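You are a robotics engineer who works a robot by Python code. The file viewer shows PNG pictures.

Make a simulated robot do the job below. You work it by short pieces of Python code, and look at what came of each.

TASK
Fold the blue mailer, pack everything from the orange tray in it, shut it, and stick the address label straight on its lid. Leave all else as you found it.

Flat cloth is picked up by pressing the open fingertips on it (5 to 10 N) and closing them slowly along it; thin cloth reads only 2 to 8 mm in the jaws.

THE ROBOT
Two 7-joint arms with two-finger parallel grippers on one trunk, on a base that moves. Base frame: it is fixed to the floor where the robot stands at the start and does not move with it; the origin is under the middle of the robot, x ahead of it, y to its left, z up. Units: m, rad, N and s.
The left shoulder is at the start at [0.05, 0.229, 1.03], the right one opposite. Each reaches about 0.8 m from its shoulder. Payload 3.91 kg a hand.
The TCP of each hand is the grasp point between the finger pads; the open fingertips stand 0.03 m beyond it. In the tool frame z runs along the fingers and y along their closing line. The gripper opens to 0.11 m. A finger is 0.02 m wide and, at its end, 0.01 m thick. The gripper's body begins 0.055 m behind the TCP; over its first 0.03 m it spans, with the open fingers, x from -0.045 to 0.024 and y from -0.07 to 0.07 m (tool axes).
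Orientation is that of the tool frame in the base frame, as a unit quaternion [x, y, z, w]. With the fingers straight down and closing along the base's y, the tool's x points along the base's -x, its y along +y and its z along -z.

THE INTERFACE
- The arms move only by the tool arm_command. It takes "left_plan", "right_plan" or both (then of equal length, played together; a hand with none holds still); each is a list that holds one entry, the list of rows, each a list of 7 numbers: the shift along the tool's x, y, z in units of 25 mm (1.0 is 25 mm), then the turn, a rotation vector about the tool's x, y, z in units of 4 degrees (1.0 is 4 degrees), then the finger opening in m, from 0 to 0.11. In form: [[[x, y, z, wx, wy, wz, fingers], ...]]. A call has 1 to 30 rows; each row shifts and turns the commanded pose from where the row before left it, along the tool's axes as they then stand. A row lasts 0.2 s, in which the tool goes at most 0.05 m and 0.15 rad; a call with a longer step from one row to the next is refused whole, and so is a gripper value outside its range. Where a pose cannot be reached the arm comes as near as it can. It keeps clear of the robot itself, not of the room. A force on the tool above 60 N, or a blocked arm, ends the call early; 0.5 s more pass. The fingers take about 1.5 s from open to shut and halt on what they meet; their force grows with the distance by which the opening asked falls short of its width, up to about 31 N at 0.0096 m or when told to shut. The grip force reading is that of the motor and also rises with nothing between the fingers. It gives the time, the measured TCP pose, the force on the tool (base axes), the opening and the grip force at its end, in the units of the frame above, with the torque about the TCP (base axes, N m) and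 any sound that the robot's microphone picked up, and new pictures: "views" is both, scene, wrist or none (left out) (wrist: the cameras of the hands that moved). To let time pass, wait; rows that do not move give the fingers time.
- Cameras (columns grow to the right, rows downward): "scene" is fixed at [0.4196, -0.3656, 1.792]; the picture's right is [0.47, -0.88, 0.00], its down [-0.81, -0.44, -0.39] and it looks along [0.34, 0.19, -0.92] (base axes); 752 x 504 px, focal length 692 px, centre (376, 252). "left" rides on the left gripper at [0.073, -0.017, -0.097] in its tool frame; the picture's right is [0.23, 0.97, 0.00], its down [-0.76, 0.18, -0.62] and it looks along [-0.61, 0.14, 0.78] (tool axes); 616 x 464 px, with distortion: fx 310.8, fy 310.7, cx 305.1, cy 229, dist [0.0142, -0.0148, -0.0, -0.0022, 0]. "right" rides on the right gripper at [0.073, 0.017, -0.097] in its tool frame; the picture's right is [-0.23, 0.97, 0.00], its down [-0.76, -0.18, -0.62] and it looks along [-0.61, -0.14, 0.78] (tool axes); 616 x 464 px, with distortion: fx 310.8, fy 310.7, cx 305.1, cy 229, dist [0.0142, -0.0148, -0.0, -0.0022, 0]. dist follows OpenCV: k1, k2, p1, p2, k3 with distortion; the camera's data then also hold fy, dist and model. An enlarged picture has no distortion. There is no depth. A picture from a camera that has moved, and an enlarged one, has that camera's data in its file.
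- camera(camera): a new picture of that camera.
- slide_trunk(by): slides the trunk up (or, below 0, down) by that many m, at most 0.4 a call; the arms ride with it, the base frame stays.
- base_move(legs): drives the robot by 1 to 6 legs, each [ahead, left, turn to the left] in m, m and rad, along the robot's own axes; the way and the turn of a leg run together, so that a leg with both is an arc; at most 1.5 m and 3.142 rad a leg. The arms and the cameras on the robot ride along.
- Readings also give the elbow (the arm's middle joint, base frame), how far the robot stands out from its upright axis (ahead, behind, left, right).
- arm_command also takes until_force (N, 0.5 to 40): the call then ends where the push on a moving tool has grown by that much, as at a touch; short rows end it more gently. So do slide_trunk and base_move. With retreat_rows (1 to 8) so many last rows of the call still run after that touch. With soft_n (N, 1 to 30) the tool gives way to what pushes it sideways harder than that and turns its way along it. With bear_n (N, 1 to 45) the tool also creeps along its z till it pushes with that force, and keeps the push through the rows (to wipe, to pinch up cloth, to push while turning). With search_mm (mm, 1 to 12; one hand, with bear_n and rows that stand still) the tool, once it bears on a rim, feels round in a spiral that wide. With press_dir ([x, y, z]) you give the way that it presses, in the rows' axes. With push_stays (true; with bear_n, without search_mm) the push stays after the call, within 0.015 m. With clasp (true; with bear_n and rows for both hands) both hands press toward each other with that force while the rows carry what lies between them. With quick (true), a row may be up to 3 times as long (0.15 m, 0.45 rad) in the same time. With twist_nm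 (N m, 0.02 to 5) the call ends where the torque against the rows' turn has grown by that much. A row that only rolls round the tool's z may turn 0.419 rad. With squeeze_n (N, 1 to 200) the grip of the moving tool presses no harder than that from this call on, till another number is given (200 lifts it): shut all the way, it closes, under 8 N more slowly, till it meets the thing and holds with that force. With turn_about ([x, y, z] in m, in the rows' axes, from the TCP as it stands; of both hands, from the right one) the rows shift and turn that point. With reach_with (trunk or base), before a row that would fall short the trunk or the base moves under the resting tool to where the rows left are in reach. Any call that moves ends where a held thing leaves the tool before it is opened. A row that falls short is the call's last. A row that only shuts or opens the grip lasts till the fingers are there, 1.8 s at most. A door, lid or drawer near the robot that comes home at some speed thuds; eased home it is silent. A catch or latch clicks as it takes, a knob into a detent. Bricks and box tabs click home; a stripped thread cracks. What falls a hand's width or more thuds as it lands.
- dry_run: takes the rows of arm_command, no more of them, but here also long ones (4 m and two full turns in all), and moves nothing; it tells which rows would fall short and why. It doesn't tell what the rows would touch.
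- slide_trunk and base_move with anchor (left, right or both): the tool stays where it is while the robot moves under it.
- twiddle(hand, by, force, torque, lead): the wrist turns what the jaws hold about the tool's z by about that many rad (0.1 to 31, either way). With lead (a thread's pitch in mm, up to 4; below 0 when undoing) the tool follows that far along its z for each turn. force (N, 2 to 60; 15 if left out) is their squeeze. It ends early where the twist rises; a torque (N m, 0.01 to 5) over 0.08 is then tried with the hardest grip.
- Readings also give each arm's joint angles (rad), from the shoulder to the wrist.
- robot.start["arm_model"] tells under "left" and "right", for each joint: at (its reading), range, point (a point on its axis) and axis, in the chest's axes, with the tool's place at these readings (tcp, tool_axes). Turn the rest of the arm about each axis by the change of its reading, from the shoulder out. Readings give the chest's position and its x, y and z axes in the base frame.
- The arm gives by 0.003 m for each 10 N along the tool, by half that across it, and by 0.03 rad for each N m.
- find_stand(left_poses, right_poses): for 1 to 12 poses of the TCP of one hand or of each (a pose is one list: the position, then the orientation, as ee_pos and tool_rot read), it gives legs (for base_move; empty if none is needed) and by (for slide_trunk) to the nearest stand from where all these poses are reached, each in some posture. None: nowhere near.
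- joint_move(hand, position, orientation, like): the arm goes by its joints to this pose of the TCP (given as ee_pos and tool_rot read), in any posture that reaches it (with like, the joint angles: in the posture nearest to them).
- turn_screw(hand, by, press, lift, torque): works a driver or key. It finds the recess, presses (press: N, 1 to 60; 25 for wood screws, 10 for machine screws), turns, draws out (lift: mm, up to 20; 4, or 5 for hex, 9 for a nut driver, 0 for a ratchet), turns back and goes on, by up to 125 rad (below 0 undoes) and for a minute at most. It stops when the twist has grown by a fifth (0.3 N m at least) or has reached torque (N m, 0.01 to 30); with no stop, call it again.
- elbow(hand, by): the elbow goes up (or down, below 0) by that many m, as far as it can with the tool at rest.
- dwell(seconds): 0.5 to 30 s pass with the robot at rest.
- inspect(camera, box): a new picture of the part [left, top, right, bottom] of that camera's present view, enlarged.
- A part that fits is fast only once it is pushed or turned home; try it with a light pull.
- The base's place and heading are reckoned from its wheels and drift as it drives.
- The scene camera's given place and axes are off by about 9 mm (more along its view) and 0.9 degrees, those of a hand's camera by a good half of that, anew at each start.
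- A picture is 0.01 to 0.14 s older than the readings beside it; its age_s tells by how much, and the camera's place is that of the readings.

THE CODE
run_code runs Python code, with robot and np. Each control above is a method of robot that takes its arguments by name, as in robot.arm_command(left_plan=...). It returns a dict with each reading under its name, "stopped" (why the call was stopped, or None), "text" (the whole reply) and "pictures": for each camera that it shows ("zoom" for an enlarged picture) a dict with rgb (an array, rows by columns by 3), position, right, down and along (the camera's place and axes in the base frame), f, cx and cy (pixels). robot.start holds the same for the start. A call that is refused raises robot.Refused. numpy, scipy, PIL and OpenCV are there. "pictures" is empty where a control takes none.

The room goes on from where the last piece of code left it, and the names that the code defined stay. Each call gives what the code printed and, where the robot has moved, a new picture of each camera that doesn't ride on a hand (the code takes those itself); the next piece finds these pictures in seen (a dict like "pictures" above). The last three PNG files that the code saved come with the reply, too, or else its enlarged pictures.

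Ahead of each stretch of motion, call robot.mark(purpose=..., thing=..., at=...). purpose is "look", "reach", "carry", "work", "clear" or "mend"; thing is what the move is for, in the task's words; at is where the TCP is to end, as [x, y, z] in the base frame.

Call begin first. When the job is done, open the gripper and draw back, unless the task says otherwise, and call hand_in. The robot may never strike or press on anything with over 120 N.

Request:
begin()

```text
The code runs in /workdir/runs/start0.
time_s: 0.0
left_ee_pos: [0.4135, 0.0474, 1.0729]
left_tool_rot: [0.0, 1.0, 0.0, -0.001]
left_force: [0.2, 0.0, -1.0]
left_torque: [0.0, -0.04, 0.02]
left_gripper_width: 0.1101
left_grasp_force: 0.1
left_joint angles: [1.887, 0.309, -1.222, 1.527, -1.26, 2.011, -1.799]
left_elbow: [0.3316, 0.306, 1.13]
right_ee_pos: [0.3778, -0.2966, 1.1071]
right_tool_rot: [0.0, 1.0, 0.0, 0.0]
right_force: [-0.8, 0.5, -0.3]
right_torque: [0.0, -0.02, 0.0]
right_gripper_width: 0.1101
right_grasp_force: 0.0
right_joint angles: [-0.26, 2.334, 0.681, 1.719, -0.792, 1.709, -2.567]
right_elbow: [0.1234, -0.4446, 1.2418]
trunk travel left (down, up): [-0.25, 0.253]
robot x, y, heading: [-0.0031, -0.0002, 0.003]
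stands out: [0.459, 0.295, 0.373, 0.519]
chest position: [-0.0009, 0.0004, 1.0299]
chest axes: [[1.0, 0.0, 0.0], [0.0, 1.0, 0.0], [0.0, 0.0, 1.0]]
at 0 s; pictures: scene
```

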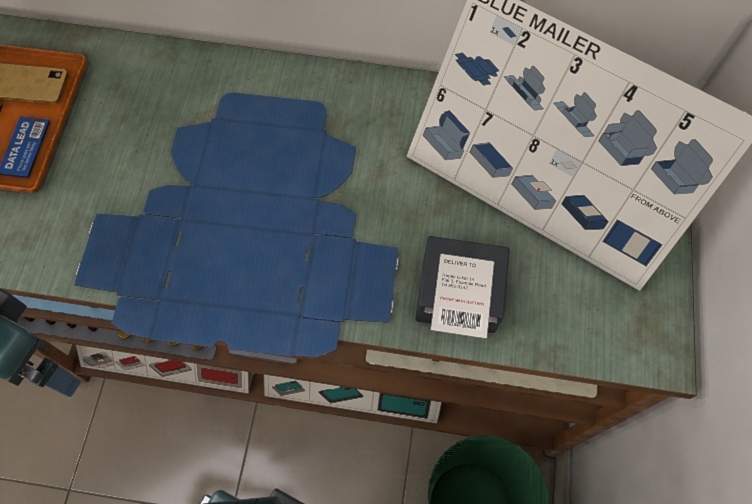

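```python
import json
from PIL import Image
print(robot.start.keys())
for k,v in robot.start.items():
    if k not in('pictures',): print(k, v)
p=robot.start['pictures']
for k,v in p.items():
    print(k,{a:b for a,b in v.items() if a!='rgb'})
r=robot.inspect(camera='scene',box=[400,0,752,300])
Image.fromarray(r['pictures']['zoom']['rgb']).save('a.png')
print(r['text'])
```

```text
dict_keys(['stopped', 'text', 'time_s', 'left_ee_pos', 'left_tool_rot', 'left_force', 'left_torque', 'left_gripper_width', 'left_grasp_force', 'left_joint angles', 'left_elbow', 'right_ee_pos', 'right_tool_rot', 'right_force', 'right_torque', 'right_gripper_width', 'right_grasp_force', 'right_joint angles', 'right_elbow', 'trunk travel left (down, up)', 'robot x, y, heading', 'stands out', 'chest position', 'chest axes', 'pictures', 'arm_model'])
stopped None
text time_s: 0.0
left_ee_pos: [0.4135, 0.0474, 1.0729]
left_tool_rot: [0.0, 1.0, 0.0, -0.001]
left_force: [0.2, 0.0, -1.0]
left_torque: [0.0, -0.04, 0.02]
left_gripper_width: 0.1101
left_grasp_force: 0.1
left_joint angles: [1.887, 0.309, -1.222, 1.527, -1.26, 2.011, -1.799]
left_elbow: [0.3316, 0.306, 1.13]
right_ee_pos: [0.3778, -0.2966, 1.1071]
right_tool_rot: [0.0, 1.0, 0.0, 0.0]
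right_force: [-0.8, 0.5, -0.3]
right_torque: [0.0, -0.02, 0.0]
right_gripper_width: 0.1101
right_grasp_force: 0.0
right_joint angles: [-0.26, 2.334, 0.681, 1.719, -0.792, 1.709, -2.567]
right_elbow: [0.1234, -0.4446, 1.2418]
trunk travel left (down, up): [-0.25, 0.253]
robot x, y, heading: [-0.0031, -0.0002, 0.003]
stands out: [0.459, 0.295, 0.373, 0.519]
chest position: [-0.0009, 0.0004, 1.0299]
chest axes: [[1.0, 0.0, 0.0], [0.0, 1.0, 0.0], [0.0, 0.0, 1.0]]
time_s 0.0
left_ee_pos [0.4135, 0.0474, 1.0729]
left_tool_rot [0.0, 1.0, 0.0, -0.001]
left_force [0.2, 0.0, -1.0]
left_torque [0.0, -0.04, 0.02]
left_gripper_width 0.1101
left_grasp_force 0.1
left_joint angles [1.887, 0.309, -1.222, 1.527, -1.26, 2.011, -1.799]
left_elbow [0.3316, 0.306, 1.13]
right_ee_pos [0.3778, -0.2966, 1.1071]
right_tool_rot [0.0, 1.0, 0.0, 0.0]
right_force [-0.8, 0.5, -0.3]
right_torque [0.0, -0.02, 0.0]
right_gripper_width 0.1101
right_grasp_force 0.0
right_joint angles [-0.26, 2.334, 0.681, 1.719, -0.792, 1.709, -2.567]
right_elbow [0.1234, -0.4446, 1.2418]
trunk travel left (down, up) [-0.25, 0.253]
robot x, y, heading [-0.0031, -0.0002, 0.003]
stands out [0.459, 0.295, 0.373, 0.519]
chest position [-0.0009, 0.0004, 1.0299]
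chest axes [[1.0, 0.0, 0.0], [0.0, 1.0, 0.0], [0.0, 0.0, 1.0]]
arm_model {'left': {'at': [1.886, 0.30823, -1.22243, 1.52681, -1.25995, 2.00992, -1.80031], 'range': [[-1.15192, 2.96706], [-0.40143, 2.56563], [-2.56563, 2.56563], [0.03491, 2.51327], [-2.86234, 2.86234], [-2.00713, 2.00713], [-3.00197, 3.00197]], 'point': [[0.05, 0.1646, 0.0], [0.05, 0.229, 0.0], [0.1342, 0.2572, 0.0275], [0.3341, 0.3052, 0.0998], [0.3718, 0.2274, 0.1462], [0.4136, 0.0476, 0.233], [0.4136, 0.0476, 0.178]], 'axis': [[0.0, -1.0, 0.0], [-0.31, 0.0, 0.9507], [-0.9059, -0.3034, -0.2954], [0.3899, -0.3252, -0.8615], [-0.205, 0.8814, -0.4255], [0.974, 0.2266, 0.0002], [-0.0003, 0.0003, 1.0]], 'slides': [False, False, False, False, False, False, False], 'tcp': [0.4136, 0.0475, 0.043], 'tool_axes': [[-1.0, 0.0009, -0.0003], [0.0009, 1.0, -0.0003], [0.0003, -0.0003, -1.0]]}, 'right': {'at': [-0.26023, 2.33368, 0.68085, 1.71985, -0.79186, 1.7092, -2.56755], 'range': [[-1.15192, 2.96706], [-0.40143, 2.56563], [-2.56563, 2.56563], [0.03491, 2.51327], [-2.86234, 2.86234], [-2.00713, 2.00713], [-3.00197, 3.00197]], 'point': [[0.05, -0.1646, 0.0], [0.05, -0.229, 0.0], [0.0665, -0.2962, 0.0621], [0.1225, -0.4444, 0.2118], [0.2084, -0.4058, 0.239], [0.3781, -0.2962, 0.2671], [0.3781, -0.2962, 0.2121]], 'axis': [[0.0, -1.0, 0.0], [-0.9664, 0.0, 0.2572], [0.1777, -0.7228, 0.6678], [-0.4638, 0.5369, 0.7047], [0.8319, 0.5374, 0.138], [-0.5426, 0.84, -0.0002], [0.0003, -0.0001, -1.0]], 'slides': [False, False, False, False, False, False, False], 'tcp': [0.3782, -0.2962, 0.0771], 'tool_axes': [[-1.0, 0.0005, -0.0003], [0.0005, 1.0, -0.0001], [0.0003, -0.0001, -1.0]]}}
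scene {'position': array([ 0.4196, -0.3656,  1.792 ]), 'right': array([ 0.4744, -0.8803,  0.    ]), 'down': array([-0.8104, -0.4368, -0.3904]), 'along': array([ 0.3437,  0.1852, -0.9206]), 'f': 692.4, 'cx': 376.0, 'cy': 252.0, 'age_s': 0.112}
right {'position': array([ 0.3042, -0.2783,  1.2031]), 'right': array([0.2269, 0.9739, 0.0016]), 'down': array([ 0.7609, -0.1783,  0.6239]), 'along': array([ 0.6079, -0.1404, -0.7815]), 'f': 310.8, 'cx': 305.1, 'cy': 229.0, 'fy': 310.7, 'dist': array([ 0.0142, -0.0148, -0.    , -0.0022,  0.    ]), 'model': 'radial', 'age_s': 0.124}
left {'position': array([0.3404, 0.0308, 1.17  ]), 'right': array([-2.275e-01,  9.738e-01,  5.000e-04]), 'down': array([0.7609, 0.1775, 0.6242]), 'along': array([ 0.6077,  0.1424, -0.7813]), 'f': 310.8, 'cx': 305.1, 'cy': 229.0, 'fy': 310.7, 'dist': array([ 0.0142, -0.0148, -0.    , -0.0022,  0.    ]), 'model': 'radial', 'age_s': 0.106}
1.68 times; it has an f, cx and cy of its own
at 0 s; pictures: a.png
```

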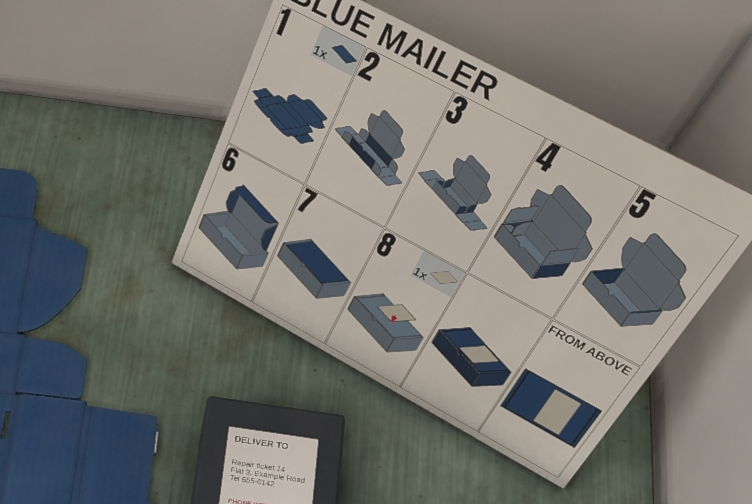

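```python
def zoom(box,name,cam='scene'):
    r=robot.inspect(camera=cam,box=box)
    Image.fromarray(r['pictures']['zoom']['rgb']).save(name)
    return r['pictures']['zoom']
zoom([445,25,565,125],'a.png');zoom([545,70,720,210],'b.png');zoom([410,90,570,225],'c.png')
```

```text
at 0 s; pictures: a.png, b.png, c.png
```

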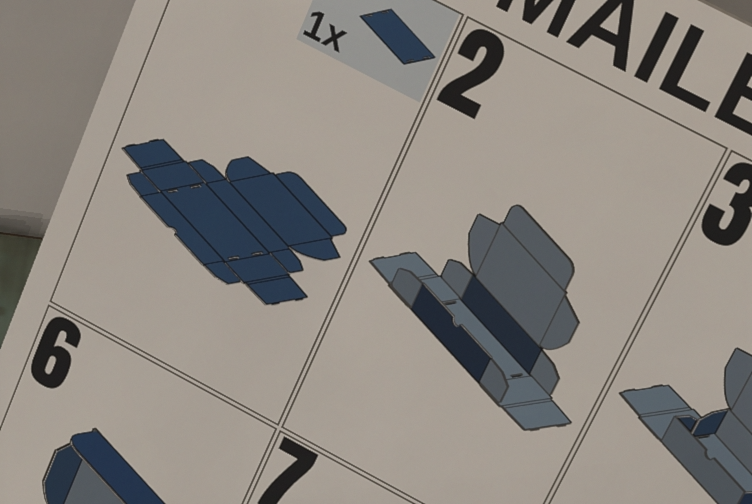

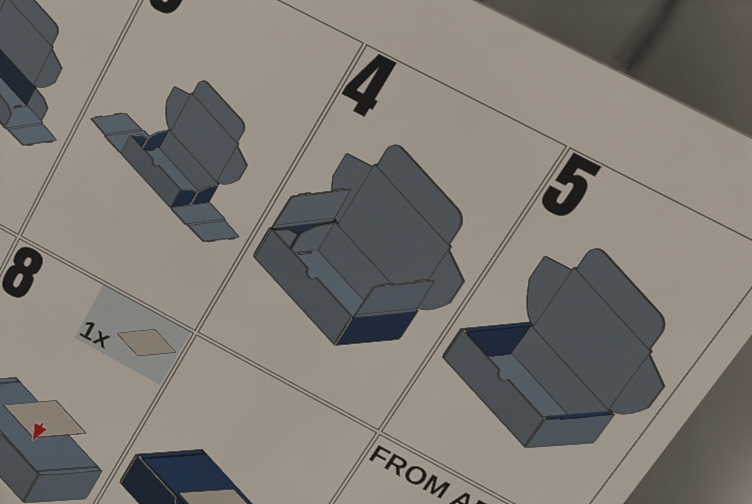

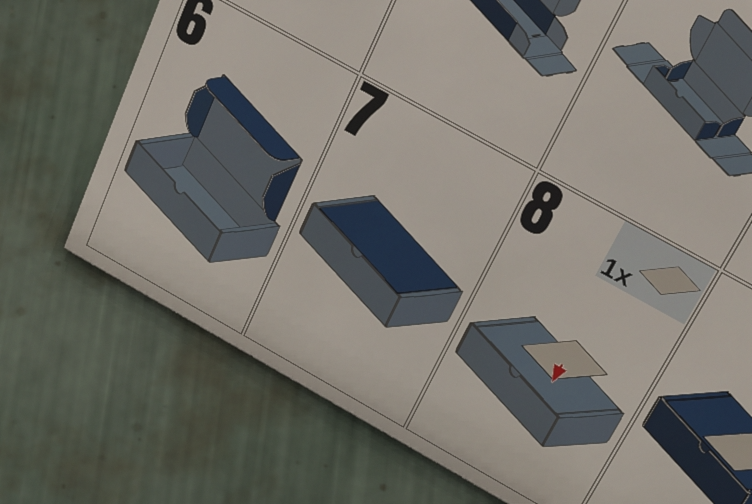

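```python
zoom([550,170,690,290],'a.png')
for c,n in(('left','b.png'),('right','c.png')):
    r=robot.camera(camera=c); Image.fromarray(r['pictures'][c]['rgb']).save(n)
```

```text
at 0 s; pictures: a.png, b.png, c.png
```

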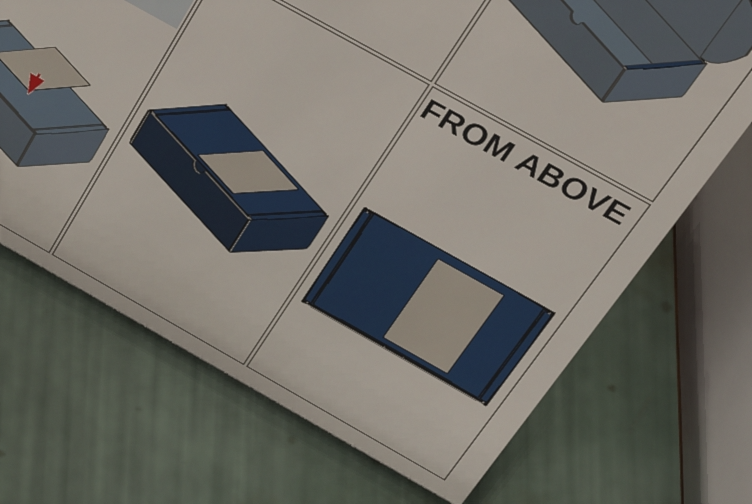

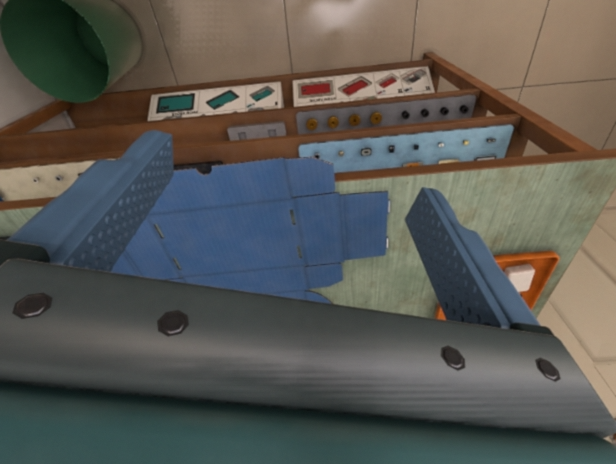

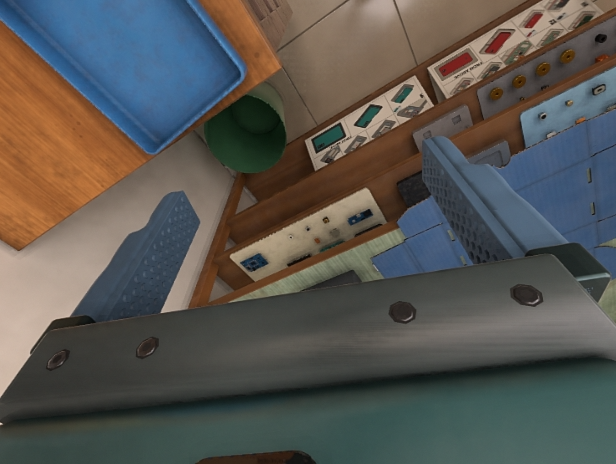

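```python
Z={}
Z['bl']=zoom([60,170,270,370],'a.png');Z['br']=zoom([220,180,430,380],'b.png');Z['bt']=zoom([140,80,380,250],'c.png')
for k,v in Z.items(): print(k,{a:b for a,b in v.items() if a!='rgb'},v['rgb'].shape)
```

```text
bl {'position': array([ 0.4196, -0.3656,  1.792 ]), 'right': array([ 0.4744, -0.8803,  0.    ]), 'down': array([-0.8104, -0.4368, -0.3904]), 'along': array([ 0.3437,  0.1852, -0.9206]), 'f': 1744.8, 'cx': 907.7, 'cy': 206.6, 'age_s': 0.112} (504, 752, 3)
br {'position': array([ 0.4196, -0.3656,  1.792 ]), 'right': array([ 0.4744, -0.8803,  0.    ]), 'down': array([-0.8104, -0.4368, -0.3904]), 'along': array([ 0.3437,  0.1852, -0.9206]), 'f': 1744.8, 'cx': 504.5, 'cy': 181.4, 'age_s': 0.112} (504, 752, 3)
bt {'position': array([ 0.4196, -0.3656,  1.792 ]), 'right': array([ 0.4744, -0.8803,  0.    ]), 'down': array([-0.8104, -0.4368, -0.3904]), 'along': array([ 0.3437,  0.1852, -0.9206]), 'f': 2052.7, 'cx': 719.9, 'cy': 509.9, 'age_s': 0.112} (504, 752, 3)
at 0 s; pictures: a.png, b.png, c.png
```

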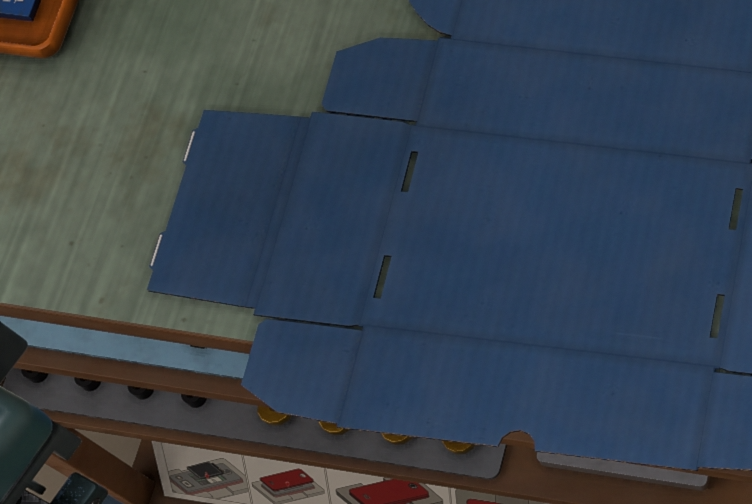

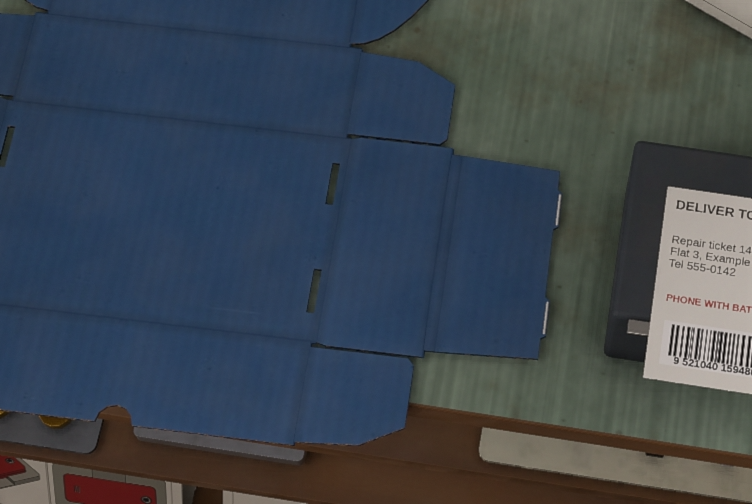

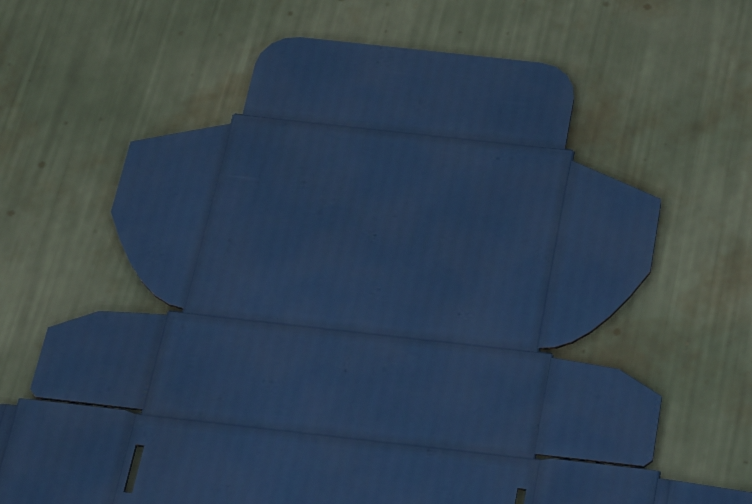

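```python
Z['tray']=zoom([0,35,180,205],'a.png');Z['lab']=zoom([400,225,540,350],'b.png');Z['lw']=zoom([140,140,400,320],'c.png','left')
for k,v in Z.items(): print(k,{a:b for a,b in v.items() if a!='rgb'},v['rgb'].shape)
```

```text
bl {'position': array([ 0.4196, -0.3656,  1.792 ]), 'right': array([ 0.4744, -0.8803,  0.    ]), 'down': array([-0.8104, -0.4368, -0.3904]), 'along': array([ 0.3437,  0.1852, -0.9206]), 'f': 1744.8, 'cx': 907.7, 'cy': 206.6, 'age_s': 0.112} (504, 752, 3)
br {'position': array([ 0.4196, -0.3656,  1.792 ]), 'right': array([ 0.4744, -0.8803,  0.    ]), 'down': array([-0.8104, -0.4368, -0.3904]), 'along': array([ 0.3437,  0.1852, -0.9206]), 'f': 1744.8, 'cx': 504.5, 'cy': 181.4, 'age_s': 0.112} (504, 752, 3)
bt {'position': array([ 0.4196, -0.3656,  1.792 ]), 'right': array([ 0.4744, -0.8803,  0.    ]), 'down': array([-0.8104, -0.4368, -0.3904]), 'along': array([ 0.3437,  0.1852, -0.9206]), 'f': 2052.7, 'cx': 719.9, 'cy': 509.9, 'age_s': 0.112} (504, 752, 3)
tray {'position': array([ 0.4196, -0.3656,  1.792 ]), 'right': array([ 0.4744, -0.8803,  0.    ]), 'down': array([-0.8104, -0.4368, -0.3904]), 'along': array([ 0.3437,  0.1852, -0.9206]), 'f': 2052.7, 'cx': 1114.7, 'cy': 643.3, 'age_s': 0.112} (504, 752, 3)
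lab {'position': array([ 0.4196, -0.3656,  1.792 ]), 'right': array([ 0.4744, -0.8803,  0.    ]), 'down': array([-0.8104, -0.4368, -0.3904]), 'along': array([ 0.3437,  0.1852, -0.9206]), 'f': 2791.6, 'cx': -3.0, 'cy': 108.9, 'age_s': 0.112} (504, 752, 3)
lw {'position': array([0.3404, 0.0308, 1.17  ]), 'right': array([-2.275e-01,  9.738e-01,  5.000e-04]), 'down': array([0.7609, 0.1775, 0.6242]), 'along': array([ 0.6077,  0.1424, -0.7813]), 'f': 739.0, 'cx': 390.1, 'cy': 228.5, 'age_s': 0.106} (462, 616, 3)
at 0 s; pictures: a.png, b.png, c.png
```

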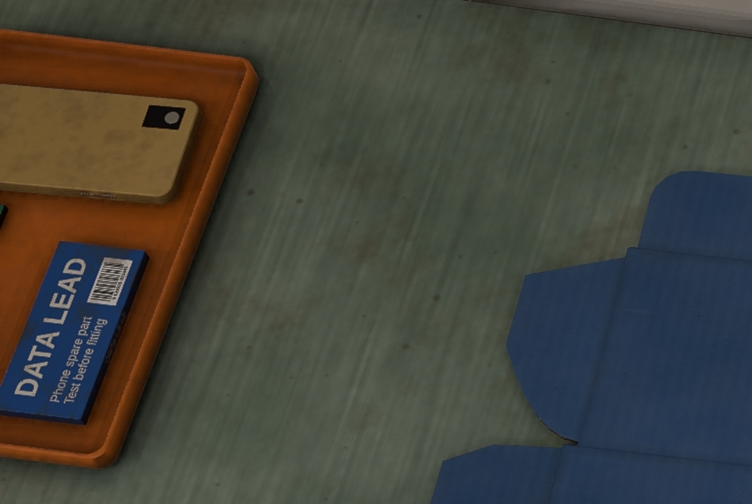

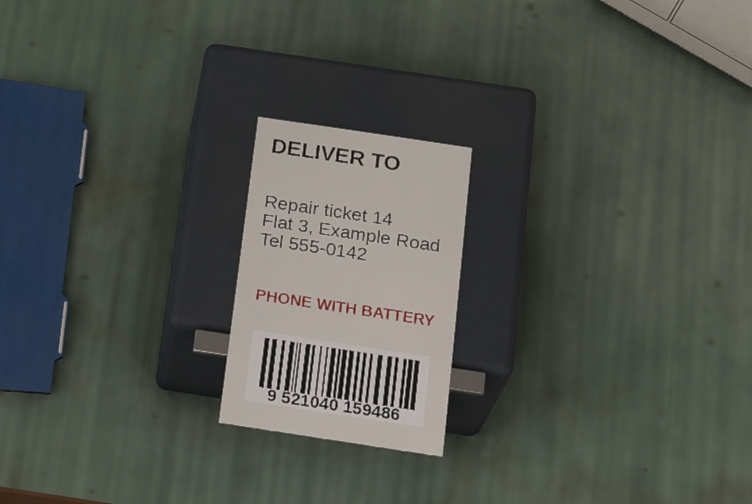

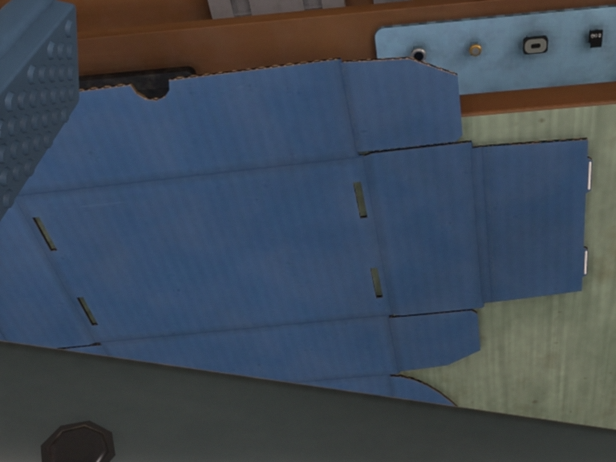

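```python
import cv2
from scipy.spatial.transform import Rotation as Rot
def ray(c,u,v):
    if 'dist' in c and c.get('dist') is not None:
        K=np.array([[c['f'],0,c['cx']],[0,c.get('fy',c['f']),c['cy']],[0,0,1]])
        x,y=cv2.undistortPoints(np.array([[[u,v]]],float),K,np.array(c['dist'],float))[0,0]
    else:
        x,y=(u-c['cx'])/c['f'],(v-c['cy'])/c['f']
    d=np.array(c['along'])+x*np.array(c['right'])+y*np.array(c['down'])
    return np.array(c['position']),d/np.linalg.norm(d)
def onz(c,u,v,z):
    o,d=ray(c,u,v); return o+d*(z-o[2])/d[2]
def tri(*obs):
    A=np.zeros((3,3));b=np.zeros(3);R=[]
    for c,u,v in obs:
        o,d=ray(c,u,v);M=np.eye(3)-np.outer(d,d);A+=M;b+=M@o;R.append((o,M))
    p=np.linalg.solve(A,b)
    return p,[float(np.linalg.norm(M@(p-o))) for o,M in R]
def proj(c,p):
    q=np.array(p)-np.array(c['position'])
    x=q@np.array(c['right']);y=q@np.array(c['down']);z=q@np.array(c['along'])
    x,y=x/z,y/z
    if 'dist' in c and c.get('dist') is not None:
        k1,k2,p1,p2,k3=c['dist'];r2=x*x+y*y;s=1+k1*r2+k2*r2**2+k3*r2**3
        x,y=x*s+2*p1*x*y+p2*(r2+2*x*x),y*s+p1*(r2+2*y*y)+2*p2*x*y
    return np.array([c['cx']+c['f']*x,c['cy']+c.get('fy',c['f'])*y])
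np.set_printoptions(precision=4,suppress=True,linewidth=150)
for a,b in [((587,139),(149,290)),((582,291),(204,111)),((360,200),(382,277)),((376,282),(409,172)),((45,234),(717,316)),((87,311),(735,209))]:
    print(tri((Z['lw'],*a),(Z['bl'],*b)))
```

```text
(array([0.5178, 0.1823, 0.8413]), [0.005299178607808472, 0.0052991786078086306])
(array([0.6282, 0.2287, 0.8323]), [0.006689851769569308, 0.006689851769569317])
(array([0.5897, 0.0741, 0.8326]), [0.0038721908776931093, 0.0038721908776930833])
(array([0.6535, 0.0988, 0.8292]), [0.005296217997952308, 0.005296217997952354])
(array([ 0.6649, -0.107 ,  0.8224]), [0.002618969535256136, 0.00261896953525603])
(array([ 0.7281, -0.0828,  0.8224]), [0.0038439290152517927, 0.003843929015251653])
at 0 s; pictures: none, as the robot has not moved
```

```python
S0=robot.camera(camera='scene')['pictures']['scene']
def projN(c,P):
    q=P-np.array(c['position'])
    z=q@np.array(c['along']);x=q@np.array(c['right'])/z;y=q@np.array(c['down'])/z
    if c.get('dist') is not None:
        k1,k2,p1,p2,k3=c['dist'];r2=x*x+y*y;s=1+k1*r2+k2*r2**2+k3*r2**3
        x,y=x*s+2*p1*x*y+p2*(r2+2*x*x),y*s+p1*(r2+2*y*y)+2*p2*x*y
    u=c['cx']+c['f']*x;v=c['cy']+c.get('fy',c['f'])*y
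    u=np.where(z>0,u,-1e4)
    return u,v
def rect(c,z,x0,x1,y0,y1,res=0.001,O=np.zeros(2),th=0.0,grid=0.05,name=None):
    # picture: up=+x, left=+y of frame (O,th)
    xs=np.arange(x1,x0,-res);ys=np.arange(y1,y0,-res)
    X,Y=np.meshgrid(xs,ys,indexing='ij')
    P=np.stack([O[0]+X*np.cos(th)-Y*np.sin(th),O[1]+X*np.sin(th)+Y*np.cos(th),np.full_like(X,z)],-1)
    u,v=projN(c,P)
    im=cv2.remap(c['rgb'],u.astype(np.float32),v.astype(np.float32),cv2.INTER_CUBIC)
    im=np.ascontiguousarray(np.clip(255*(im/255.)**0.75,0,255).astype(np.uint8))
    if grid:
        ov=im.copy()
        for x in np.arange(np.ceil(x0/grid)*grid,x1,grid):
            r=int(round((x1-x)/res));cv2.line(ov,(0,r),(im.shape[1],r),(255,255,0),1);cv2.putText(im,'%.2f'%x,(2,r-2),0,0.35,(255,255,255),1);cv2.putText(ov,'%.2f'%x,(2,r-2),0,0.35,(255,255,255),1)
        for y in np.arange(np.ceil(y0/grid)*grid,y1,grid):
            r=int(round((y1-y)/res));cv2.line(ov,(r,0),(r,im.shape[0]),(255,255,0),1);cv2.putText(im,'%.2f'%y,(r+2,10),0,0.35,(255,255,255),1);cv2.putText(ov,'%.2f'%y,(r+2,10),0,0.35,(255,255,255),1)
        im=cv2.addWeighted(im,0.7,ov,0.3,0)
    if name: Image.fromarray(im).save(name)
    return im
rect(S0,0.83,0.3,1.3,-0.7,0.6,0.0012,grid=0.1,name='a.png');
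```

```text
at 0 s; pictures: a.png
```

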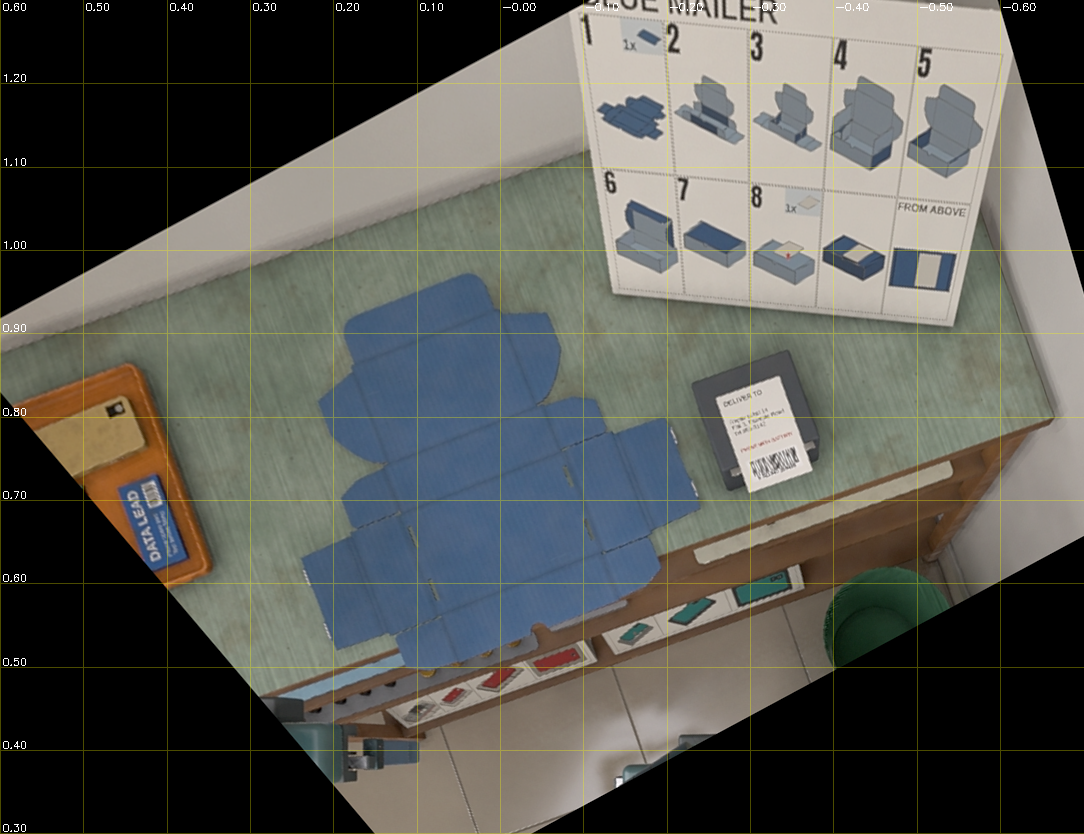

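```python
zt=0.83
sl=[onz(Z['bl'],*b,zt) for b in [(382,277),(409,172),(717,316),(735,209)]]
O=np.mean(sl,0)[:2]
d=(sl[0]+sl[1]-sl[2]-sl[3]);th=np.arctan2(d[1],d[0])-np.pi/2
print(O,np.degrees(th),np.linalg.norm(d)/2)
Z['all']=zoom([65,80,415,370],'x.png')
rect(Z['all'],zt,-0.16,0.34,-0.26,0.26,0.0005,O,th,0.02,'a.png');
```

```text
[ 0.6604 -0.0015] 21.332205268677104 0.1995477839112795
at 0 s; pictures: x.png, a.png
```

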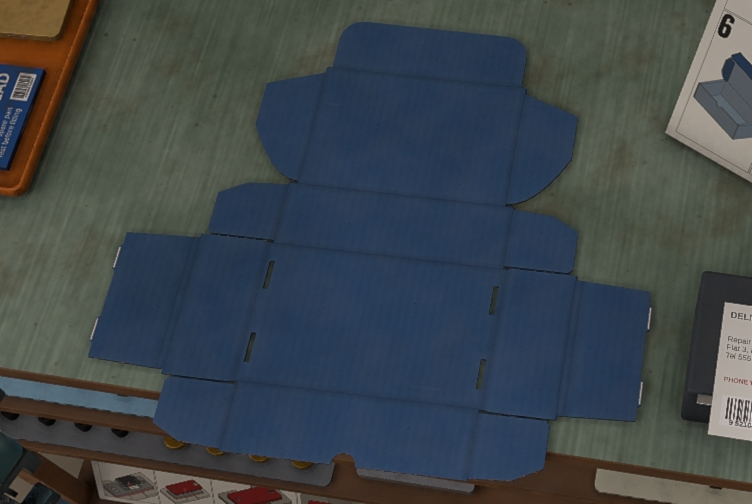

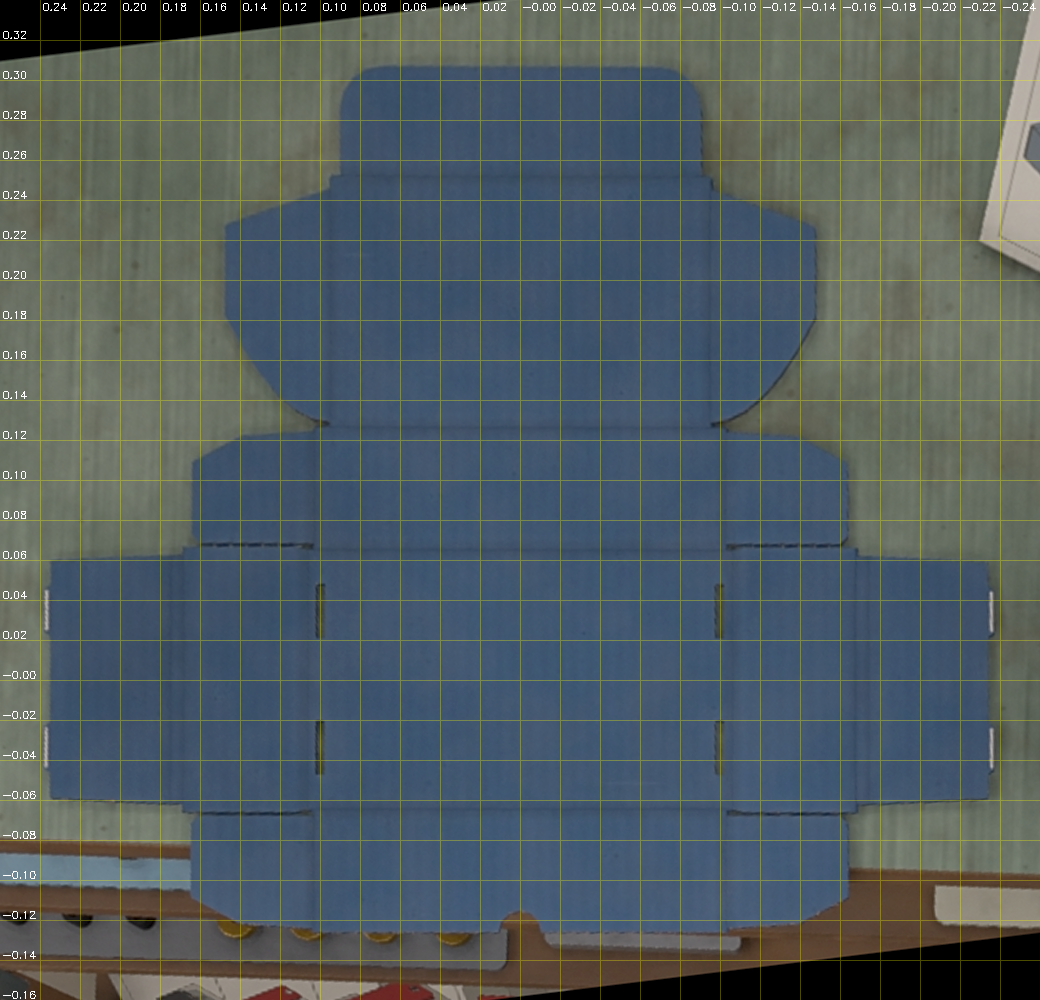

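```python
R0=robot.camera(camera='right')['pictures']['right']
L0=robot.camera(camera='left')['pictures']['left']
for z in (0.7,0.83):
    print('side table',z,[onz(R0,u,v,z) for u,v in [(281,68),(18,250),(245,0),(150,153),(243,72)]])
print('bin',tri((R0,245,135),(S0,490,490)),tri((L0,55,45),(S0,490,490)))
print('bench edge',[onz(S0,u,v,0.83) for u,v in [(0,289),(110,307),(345,341),(697,393)]])
print('bench left end',[onz(L0,u,v,0.83) for u,v in [(616,158),(530,300),(558,254),(497,258),(520,277)]])
print('bench back',[onz(S0,u,v,0.83) for u,v in [(0,12),(430,70)]])
AM=robot.start['arm_model']
def fk(hand,q,full=False):
    m=AM[hand];R=np.eye(3);t=np.zeros(3);pts=[];axs=[]
    for i in range(7):
        a=np.array(m['axis'][i]);a=a/np.linalg.norm(a);p=np.array(m['point'][i])
        pts.append(R@p+t);axs.append(R@a)
        Ri=Rot.from_rotvec(a*(q[i]-m['at'][i])).as_matrix()
        t=R@(p-Ri@p)+t;R=R@Ri
    P=R@np.array(m['tcp'])+t;RR=R@np.array(m['tool_axes']).T
    return (P,RR,np.array(pts),np.array(axs)) if full else (P,RR)
for h in('left','right'):
    P,RR,pts,axs=fk(h,np.zeros(7),True);print(h,P,RR,pts,axs,sep='\n')
```

```text
side table 0.7 [array([ 0.3942, -0.3344,  0.7   ]), array([ 0.6104, -0.988 ,  0.7   ]), array([ 0.3066, -0.3578,  0.7   ]), array([ 0.4713, -0.5906,  0.7   ]), array([ 0.3868, -0.3903,  0.7   ])]
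side table 0.83 [array([ 0.3709, -0.3199,  0.83  ]), array([ 0.5313, -0.8046,  0.83  ]), array([ 0.306 , -0.3372,  0.83  ]), array([ 0.4281, -0.5099,  0.83  ]), array([ 0.3654, -0.3613,  0.83  ])]
bin (array([ 0.6162, -0.5251,  0.3115]), [0.006898657281025406, 0.006898657281025473]) (array([ 0.6091, -0.524 ,  0.305 ]), [0.01285827766154127, 0.01285827766154126])
bench edge [array([0.4633, 0.2883, 0.83  ]), array([0.5177, 0.1284, 0.83  ]), array([ 0.6359, -0.1987,  0.83  ]), array([ 0.803 , -0.6656,  0.83  ])]
bench left end [array([0.4151, 0.4296, 0.83  ]), array([0.6689, 0.5042, 0.83  ]), array([0.5653, 0.4734, 0.83  ]), array([0.5935, 0.3887, 0.83  ]), array([0.6224, 0.45  , 0.83  ])]
bench back [array([0.8692, 0.6324, 0.83  ]), array([ 1.1178, -0.0935,  0.83  ])]
left
[ 0.0499  0.229  -0.8   ]
[[-1.     -0.      0.    ]
 [-0.      1.      0.0001]
 [-0.      0.0001 -1.    ]]
[[ 0.05    0.1646  0.    ]
 [ 0.05    0.229   0.    ]
 [ 0.05    0.229  -0.093 ]
 [ 0.07    0.229  -0.31  ]
 [ 0.0499  0.229  -0.406 ]
 [ 0.0499  0.229  -0.61  ]
 [ 0.0499  0.229  -0.665 ]]
[[ 0.     -1.      0.    ]
 [ 1.      0.      0.    ]
 [-0.     -0.      1.    ]
 [-0.0001 -1.     -0.0001]
 [ 0.     -0.0001  1.    ]
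 [-0.     -1.     -0.0001]
 [-0.     -0.0001  1.    ]]
right
[ 0.0502 -0.2289 -0.7999]
[[-1.     -0.     -0.0001]
 [-0.      1.      0.0002]
 [ 0.0001  0.0002 -1.    ]]
[[ 0.05   -0.1646  0.    ]
 [ 0.05   -0.229   0.    ]
 [ 0.05   -0.229  -0.093 ]
 [ 0.07   -0.229  -0.31  ]
 [ 0.0501 -0.229  -0.406 ]
 [ 0.0501 -0.229  -0.6099]
 [ 0.0501 -0.229  -0.6649]]
[[ 0.     -1.      0.    ]
 [-1.      0.     -0.0001]
 [ 0.0001 -0.0001 -1.    ]
 [ 0.     -1.     -0.0001]
 [ 0.      0.0001 -1.    ]
 [ 0.     -1.     -0.0001]
 [-0.0001  0.0002 -1.    ]]
at 0 s; pictures: none, as the robot has not moved
```

```python
zoom([150,0,400,190],'a.png','right');zoom([0,0,200,150],'b.png','left');zoom([380,20,616,330],'c.png','left')
def toB(p): 
    d=np.array(p)[:2]-O; return np.array([d[0]*np.cos(th)+d[1]*np.sin(th),-d[0]*np.sin(th)+d[1]*np.cos(th)])
for z in (0.5,0.7,0.83,0.95): print(z,toB(onz(R0,281,68,z)),toB(onz(R0,18,250,z)),toB(onz(R0,245,0,z)))
print(toB([0,0]))
print(robot.find_stand(left_poses=[[0.70,0.1,0.87,0,1,0,0]],right_poses=[[0.75,0.0,0.87,0,1,0,0]]))
```

```text
0.5 [-0.3438 -0.247 ] [-0.3946 -1.2078] [-0.4697 -0.233 ]
0.7 [-0.369  -0.2132] [-0.4054 -0.9008] [-0.4591 -0.2032]
0.83 [-0.3854 -0.1913] [-0.4124 -0.7012] [-0.4522 -0.1838]
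0.95 [-0.4005 -0.171 ] [-0.4188 -0.5169] [-0.4459 -0.166 ]
[-0.6146  0.2416]
{'stopped': None, 'text': 'legs: [[0.225, 0.075, 0.0]]\nby: 0.0', 'legs': [[0.225, 0.075, 0.0]], 'by': 0.0, 'pictures': {}}
at 0 s; pictures: scene, a.png, b.png, c.png
```

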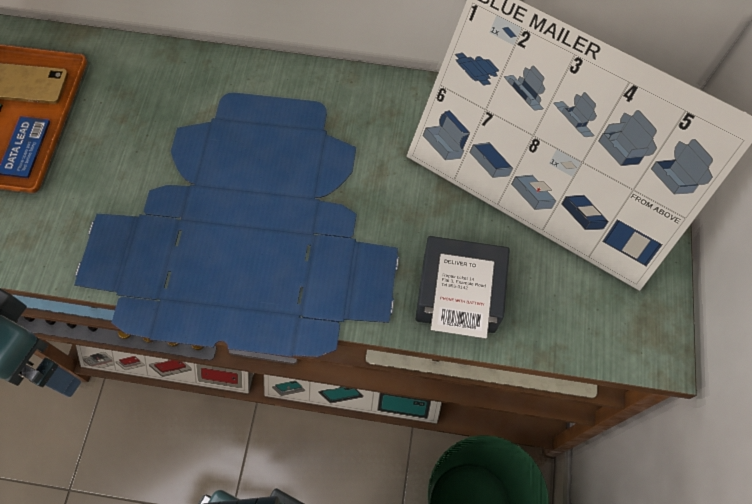

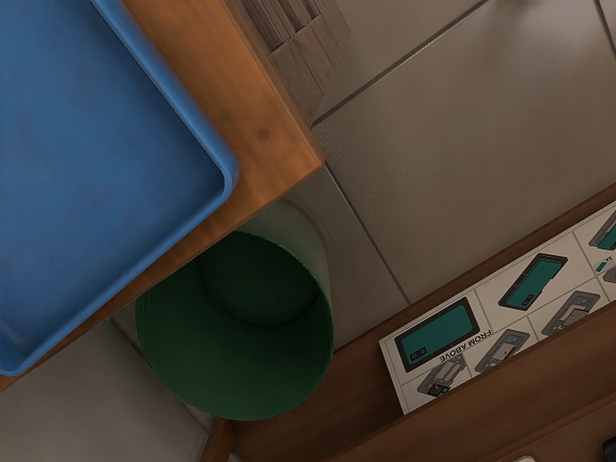

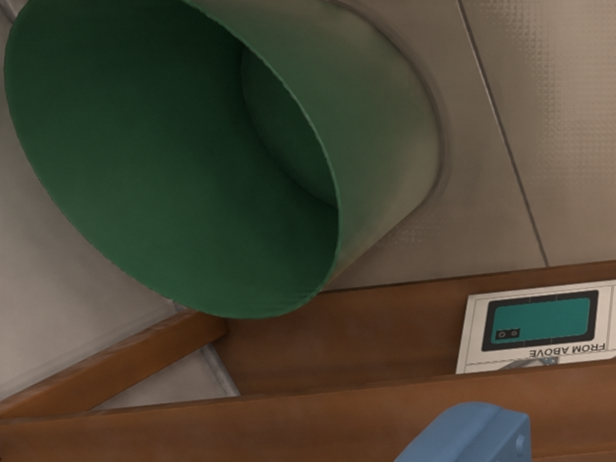

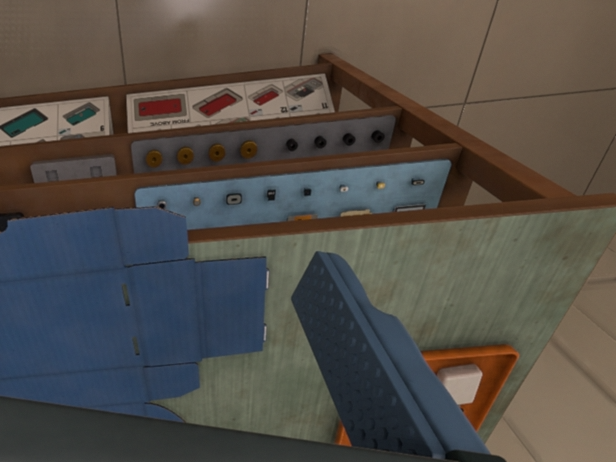

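```python
a=rect(L0,zt,-0.2,0.5,-0.4,0.7,0.0012,O,th,0.1,'a.png');b=rect(S0,zt,-0.2,0.5,-0.4,0.7,0.0012,O,th,0.1,'b.png')
rect(R0,zt,-0.7,0.2,-0.8,0.3,0.0012,O,th,0.1,'c.png');
```

```text
at 0 s; pictures: a.png, b.png, c.png
```

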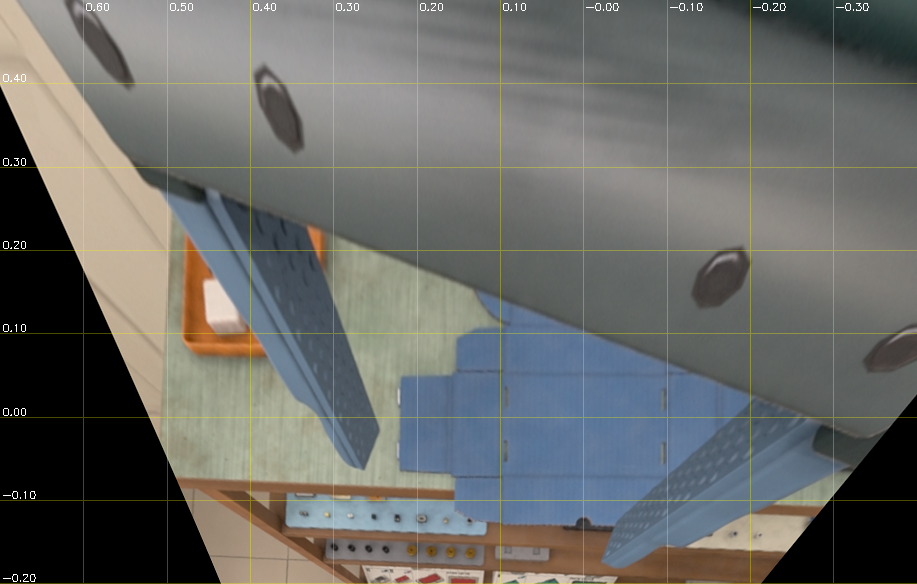

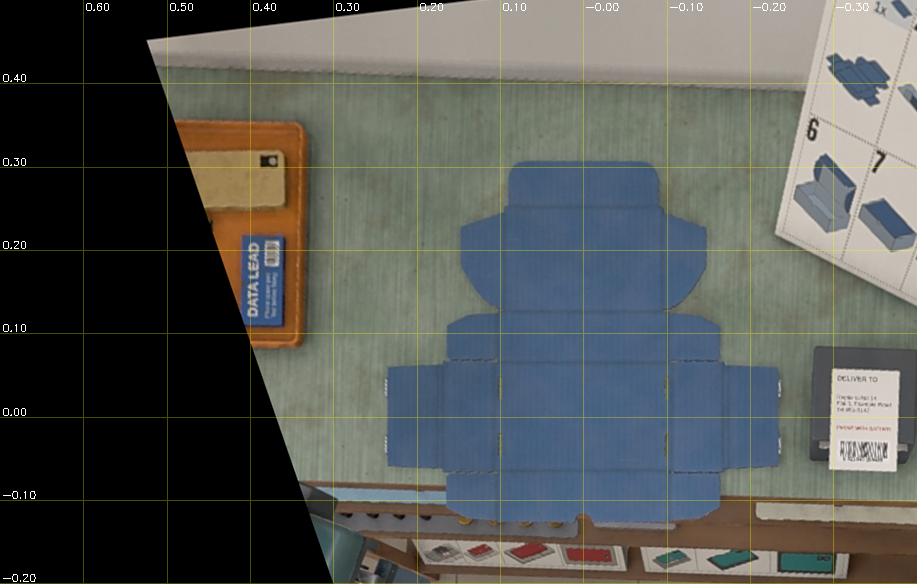

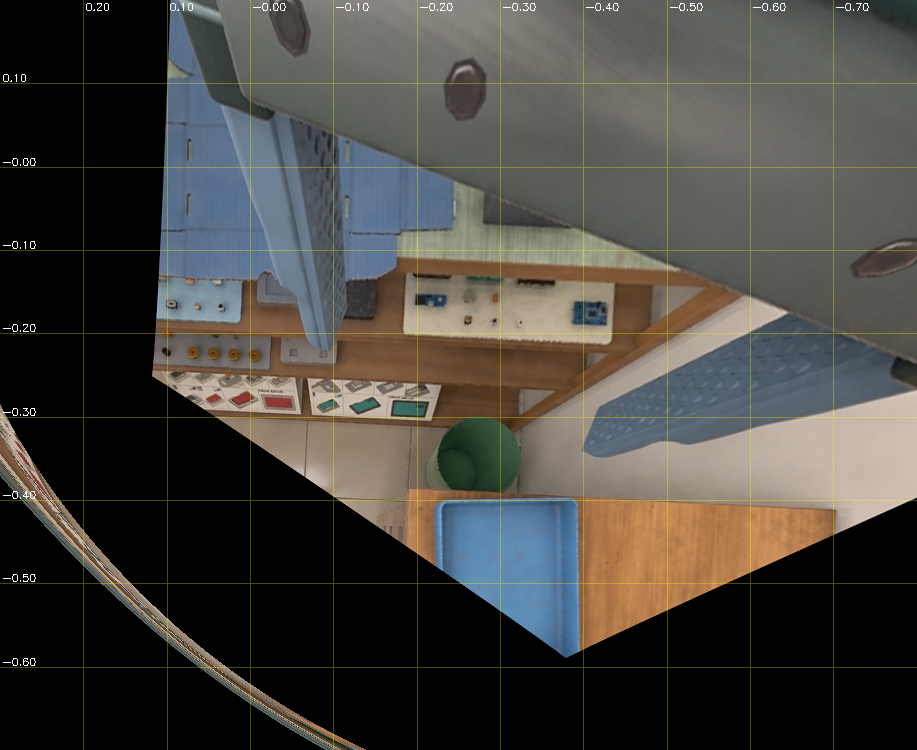

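```python
Z['rw']=zoom([360,100,616,292],'a.png','right')
Z['rw2']=zoom([520,110,616,250],'b.png','right')
Z['lw2']=zoom([270,150,400,300],'c.png','left')
```

```text
at 0 s; pictures: a.png, b.png, c.png
```

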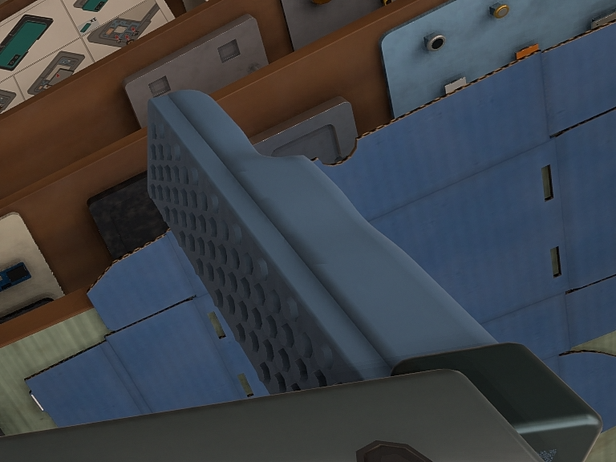

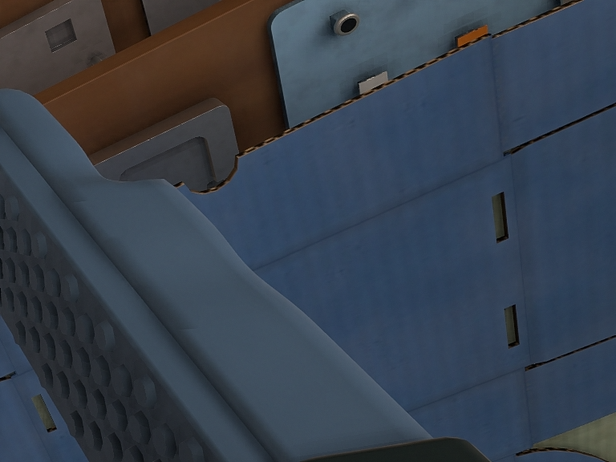

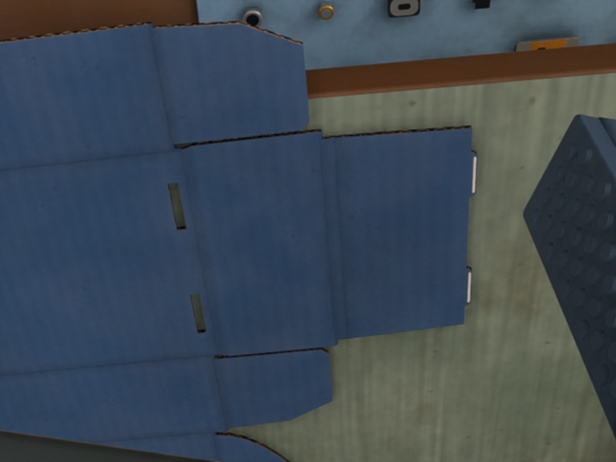

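```python
from scipy.optimize import least_squares
def corr(c,d):
    # d: 3 shift (cam axes) + 3 rotvec (cam axes)
    M=np.array([c['right'],c['down'],c['along']]).T
    U,_,Vt=np.linalg.svd(M);M=U@Vt
    M2=M@Rot.from_rotvec(d[3:]).as_matrix()
    o=dict(c);o['position']=np.array(c['position'])+M@d[:3];o['right'],o['down'],o['along']=M2.T
    return o
camof={'bl':0,'br':0,'bt':0,'lw':1,'lw2':1,'rw':2,'rw2':2}
F={'LF':dict(bl=(382,277),lw=(360,200),lw2=(177.5,206),rw=(547.5,182),rw2=(500,216.5)),
'LB':dict(bl=(409,172),lw=(376,282),lw2=(198.5,313),rw=(556,262),rw2=(512,326)),
'RF':dict(bl=(717,316),lw=(45,234),rw=(217,325)),'RB':dict(bl=(735,209),lw=(87,311),rw=(246,385)),
'ilf':dict(bl=(149,290),lw2=(471,127)),'ilb':dict(bl=(204,111),lw2=(464,324)),'irf':dict(br=(538,358),rw=(26,380)),
'notch':dict(bl=(516,432),lw=(152,98),rw2=(207,192)),'elf':dict(bl=(243,385),lw2=(303,44)),'erf':dict(br=(405,428),rw=(88,293)),'elb':dict(bl=(337,52),lw2=(332,401))}
names=list(F)
def res(x):
    D=x[:18].reshape(3,6);z=x[18];P=x[19:].reshape(-1,2);r=[]
    for i,n in enumerate(names):
        for k,uv in F[n].items():
            r+=list((proj(corr(Z[k],D[camof[k]]),[*P[i],z])-uv)/1.5)
    r+=list(D[0,:3]/[.005,.005,.008])+list(D[0,3:]/np.radians(.55))
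    for j in(1,2): r+=list(D[j,:3]/.003)+list(D[j,3:]/np.radians(.3))
    return np.array(r)
x0=np.r_[np.zeros(18),0.81,np.array([onz(Z[list(F[n])[0]],*list(F[n].values())[0],0.81)[:2] for n in names]).ravel()]
s=least_squares(res,x0,x_scale=0.01);x=s.x
cov=np.linalg.inv(s.jac.T@s.jac)
print(x[:18].reshape(3,6),x[18],np.sqrt(cov[18,18]),s.cost,np.abs(s.fun).max())
P=x[19:].reshape(-1,2);print(dict(zip(names,P.round(4).tolist())))
DC={'scene':x[:6],'left':x[6:12],'right':x[12:18]}
zt=x[18];O=P[:4].mean(0);d=P[0]+P[1]-P[2]-P[3];th=np.arctan2(d[1],d[0])-np.pi/2;print(O,np.degrees(th),np.linalg.norm(d)/2)
rect(corr(Z['all'],DC['scene']),zt,-0.16,0.34,-0.26,0.26,0.0005,O,th,0.02,'a.png');
```

```text
[[ 0.0059  0.0022  0.0055  0.0028  0.011   0.0036]
 [ 0.      0.0001  0.0031 -0.001   0.0008 -0.0031]
 [ 0.001  -0.0002 -0.0044  0.0018 -0.0038 -0.0051]] 0.8031488291086746 0.005007113466506087 19.222462464772537 3.758564598166989
{'LF': [0.6084, 0.0755], 'LB': [0.6739, 0.1002], 'RF': [0.6815, -0.1143], 'RB': [0.7468, -0.0894], 'ilf': [0.536, 0.1933], 'ilb': [0.6486, 0.2368], 'irf': [0.707, -0.2515], 'notch': [0.5665, -0.0512], 'elf': [0.5143, 0.1088], 'erf': [0.6334, -0.2026], 'elb': [0.7217, 0.1878]}
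[ 0.6777 -0.007 ] 21.04799057953625 0.20327039515845435
at 0 s; pictures: a.png
```

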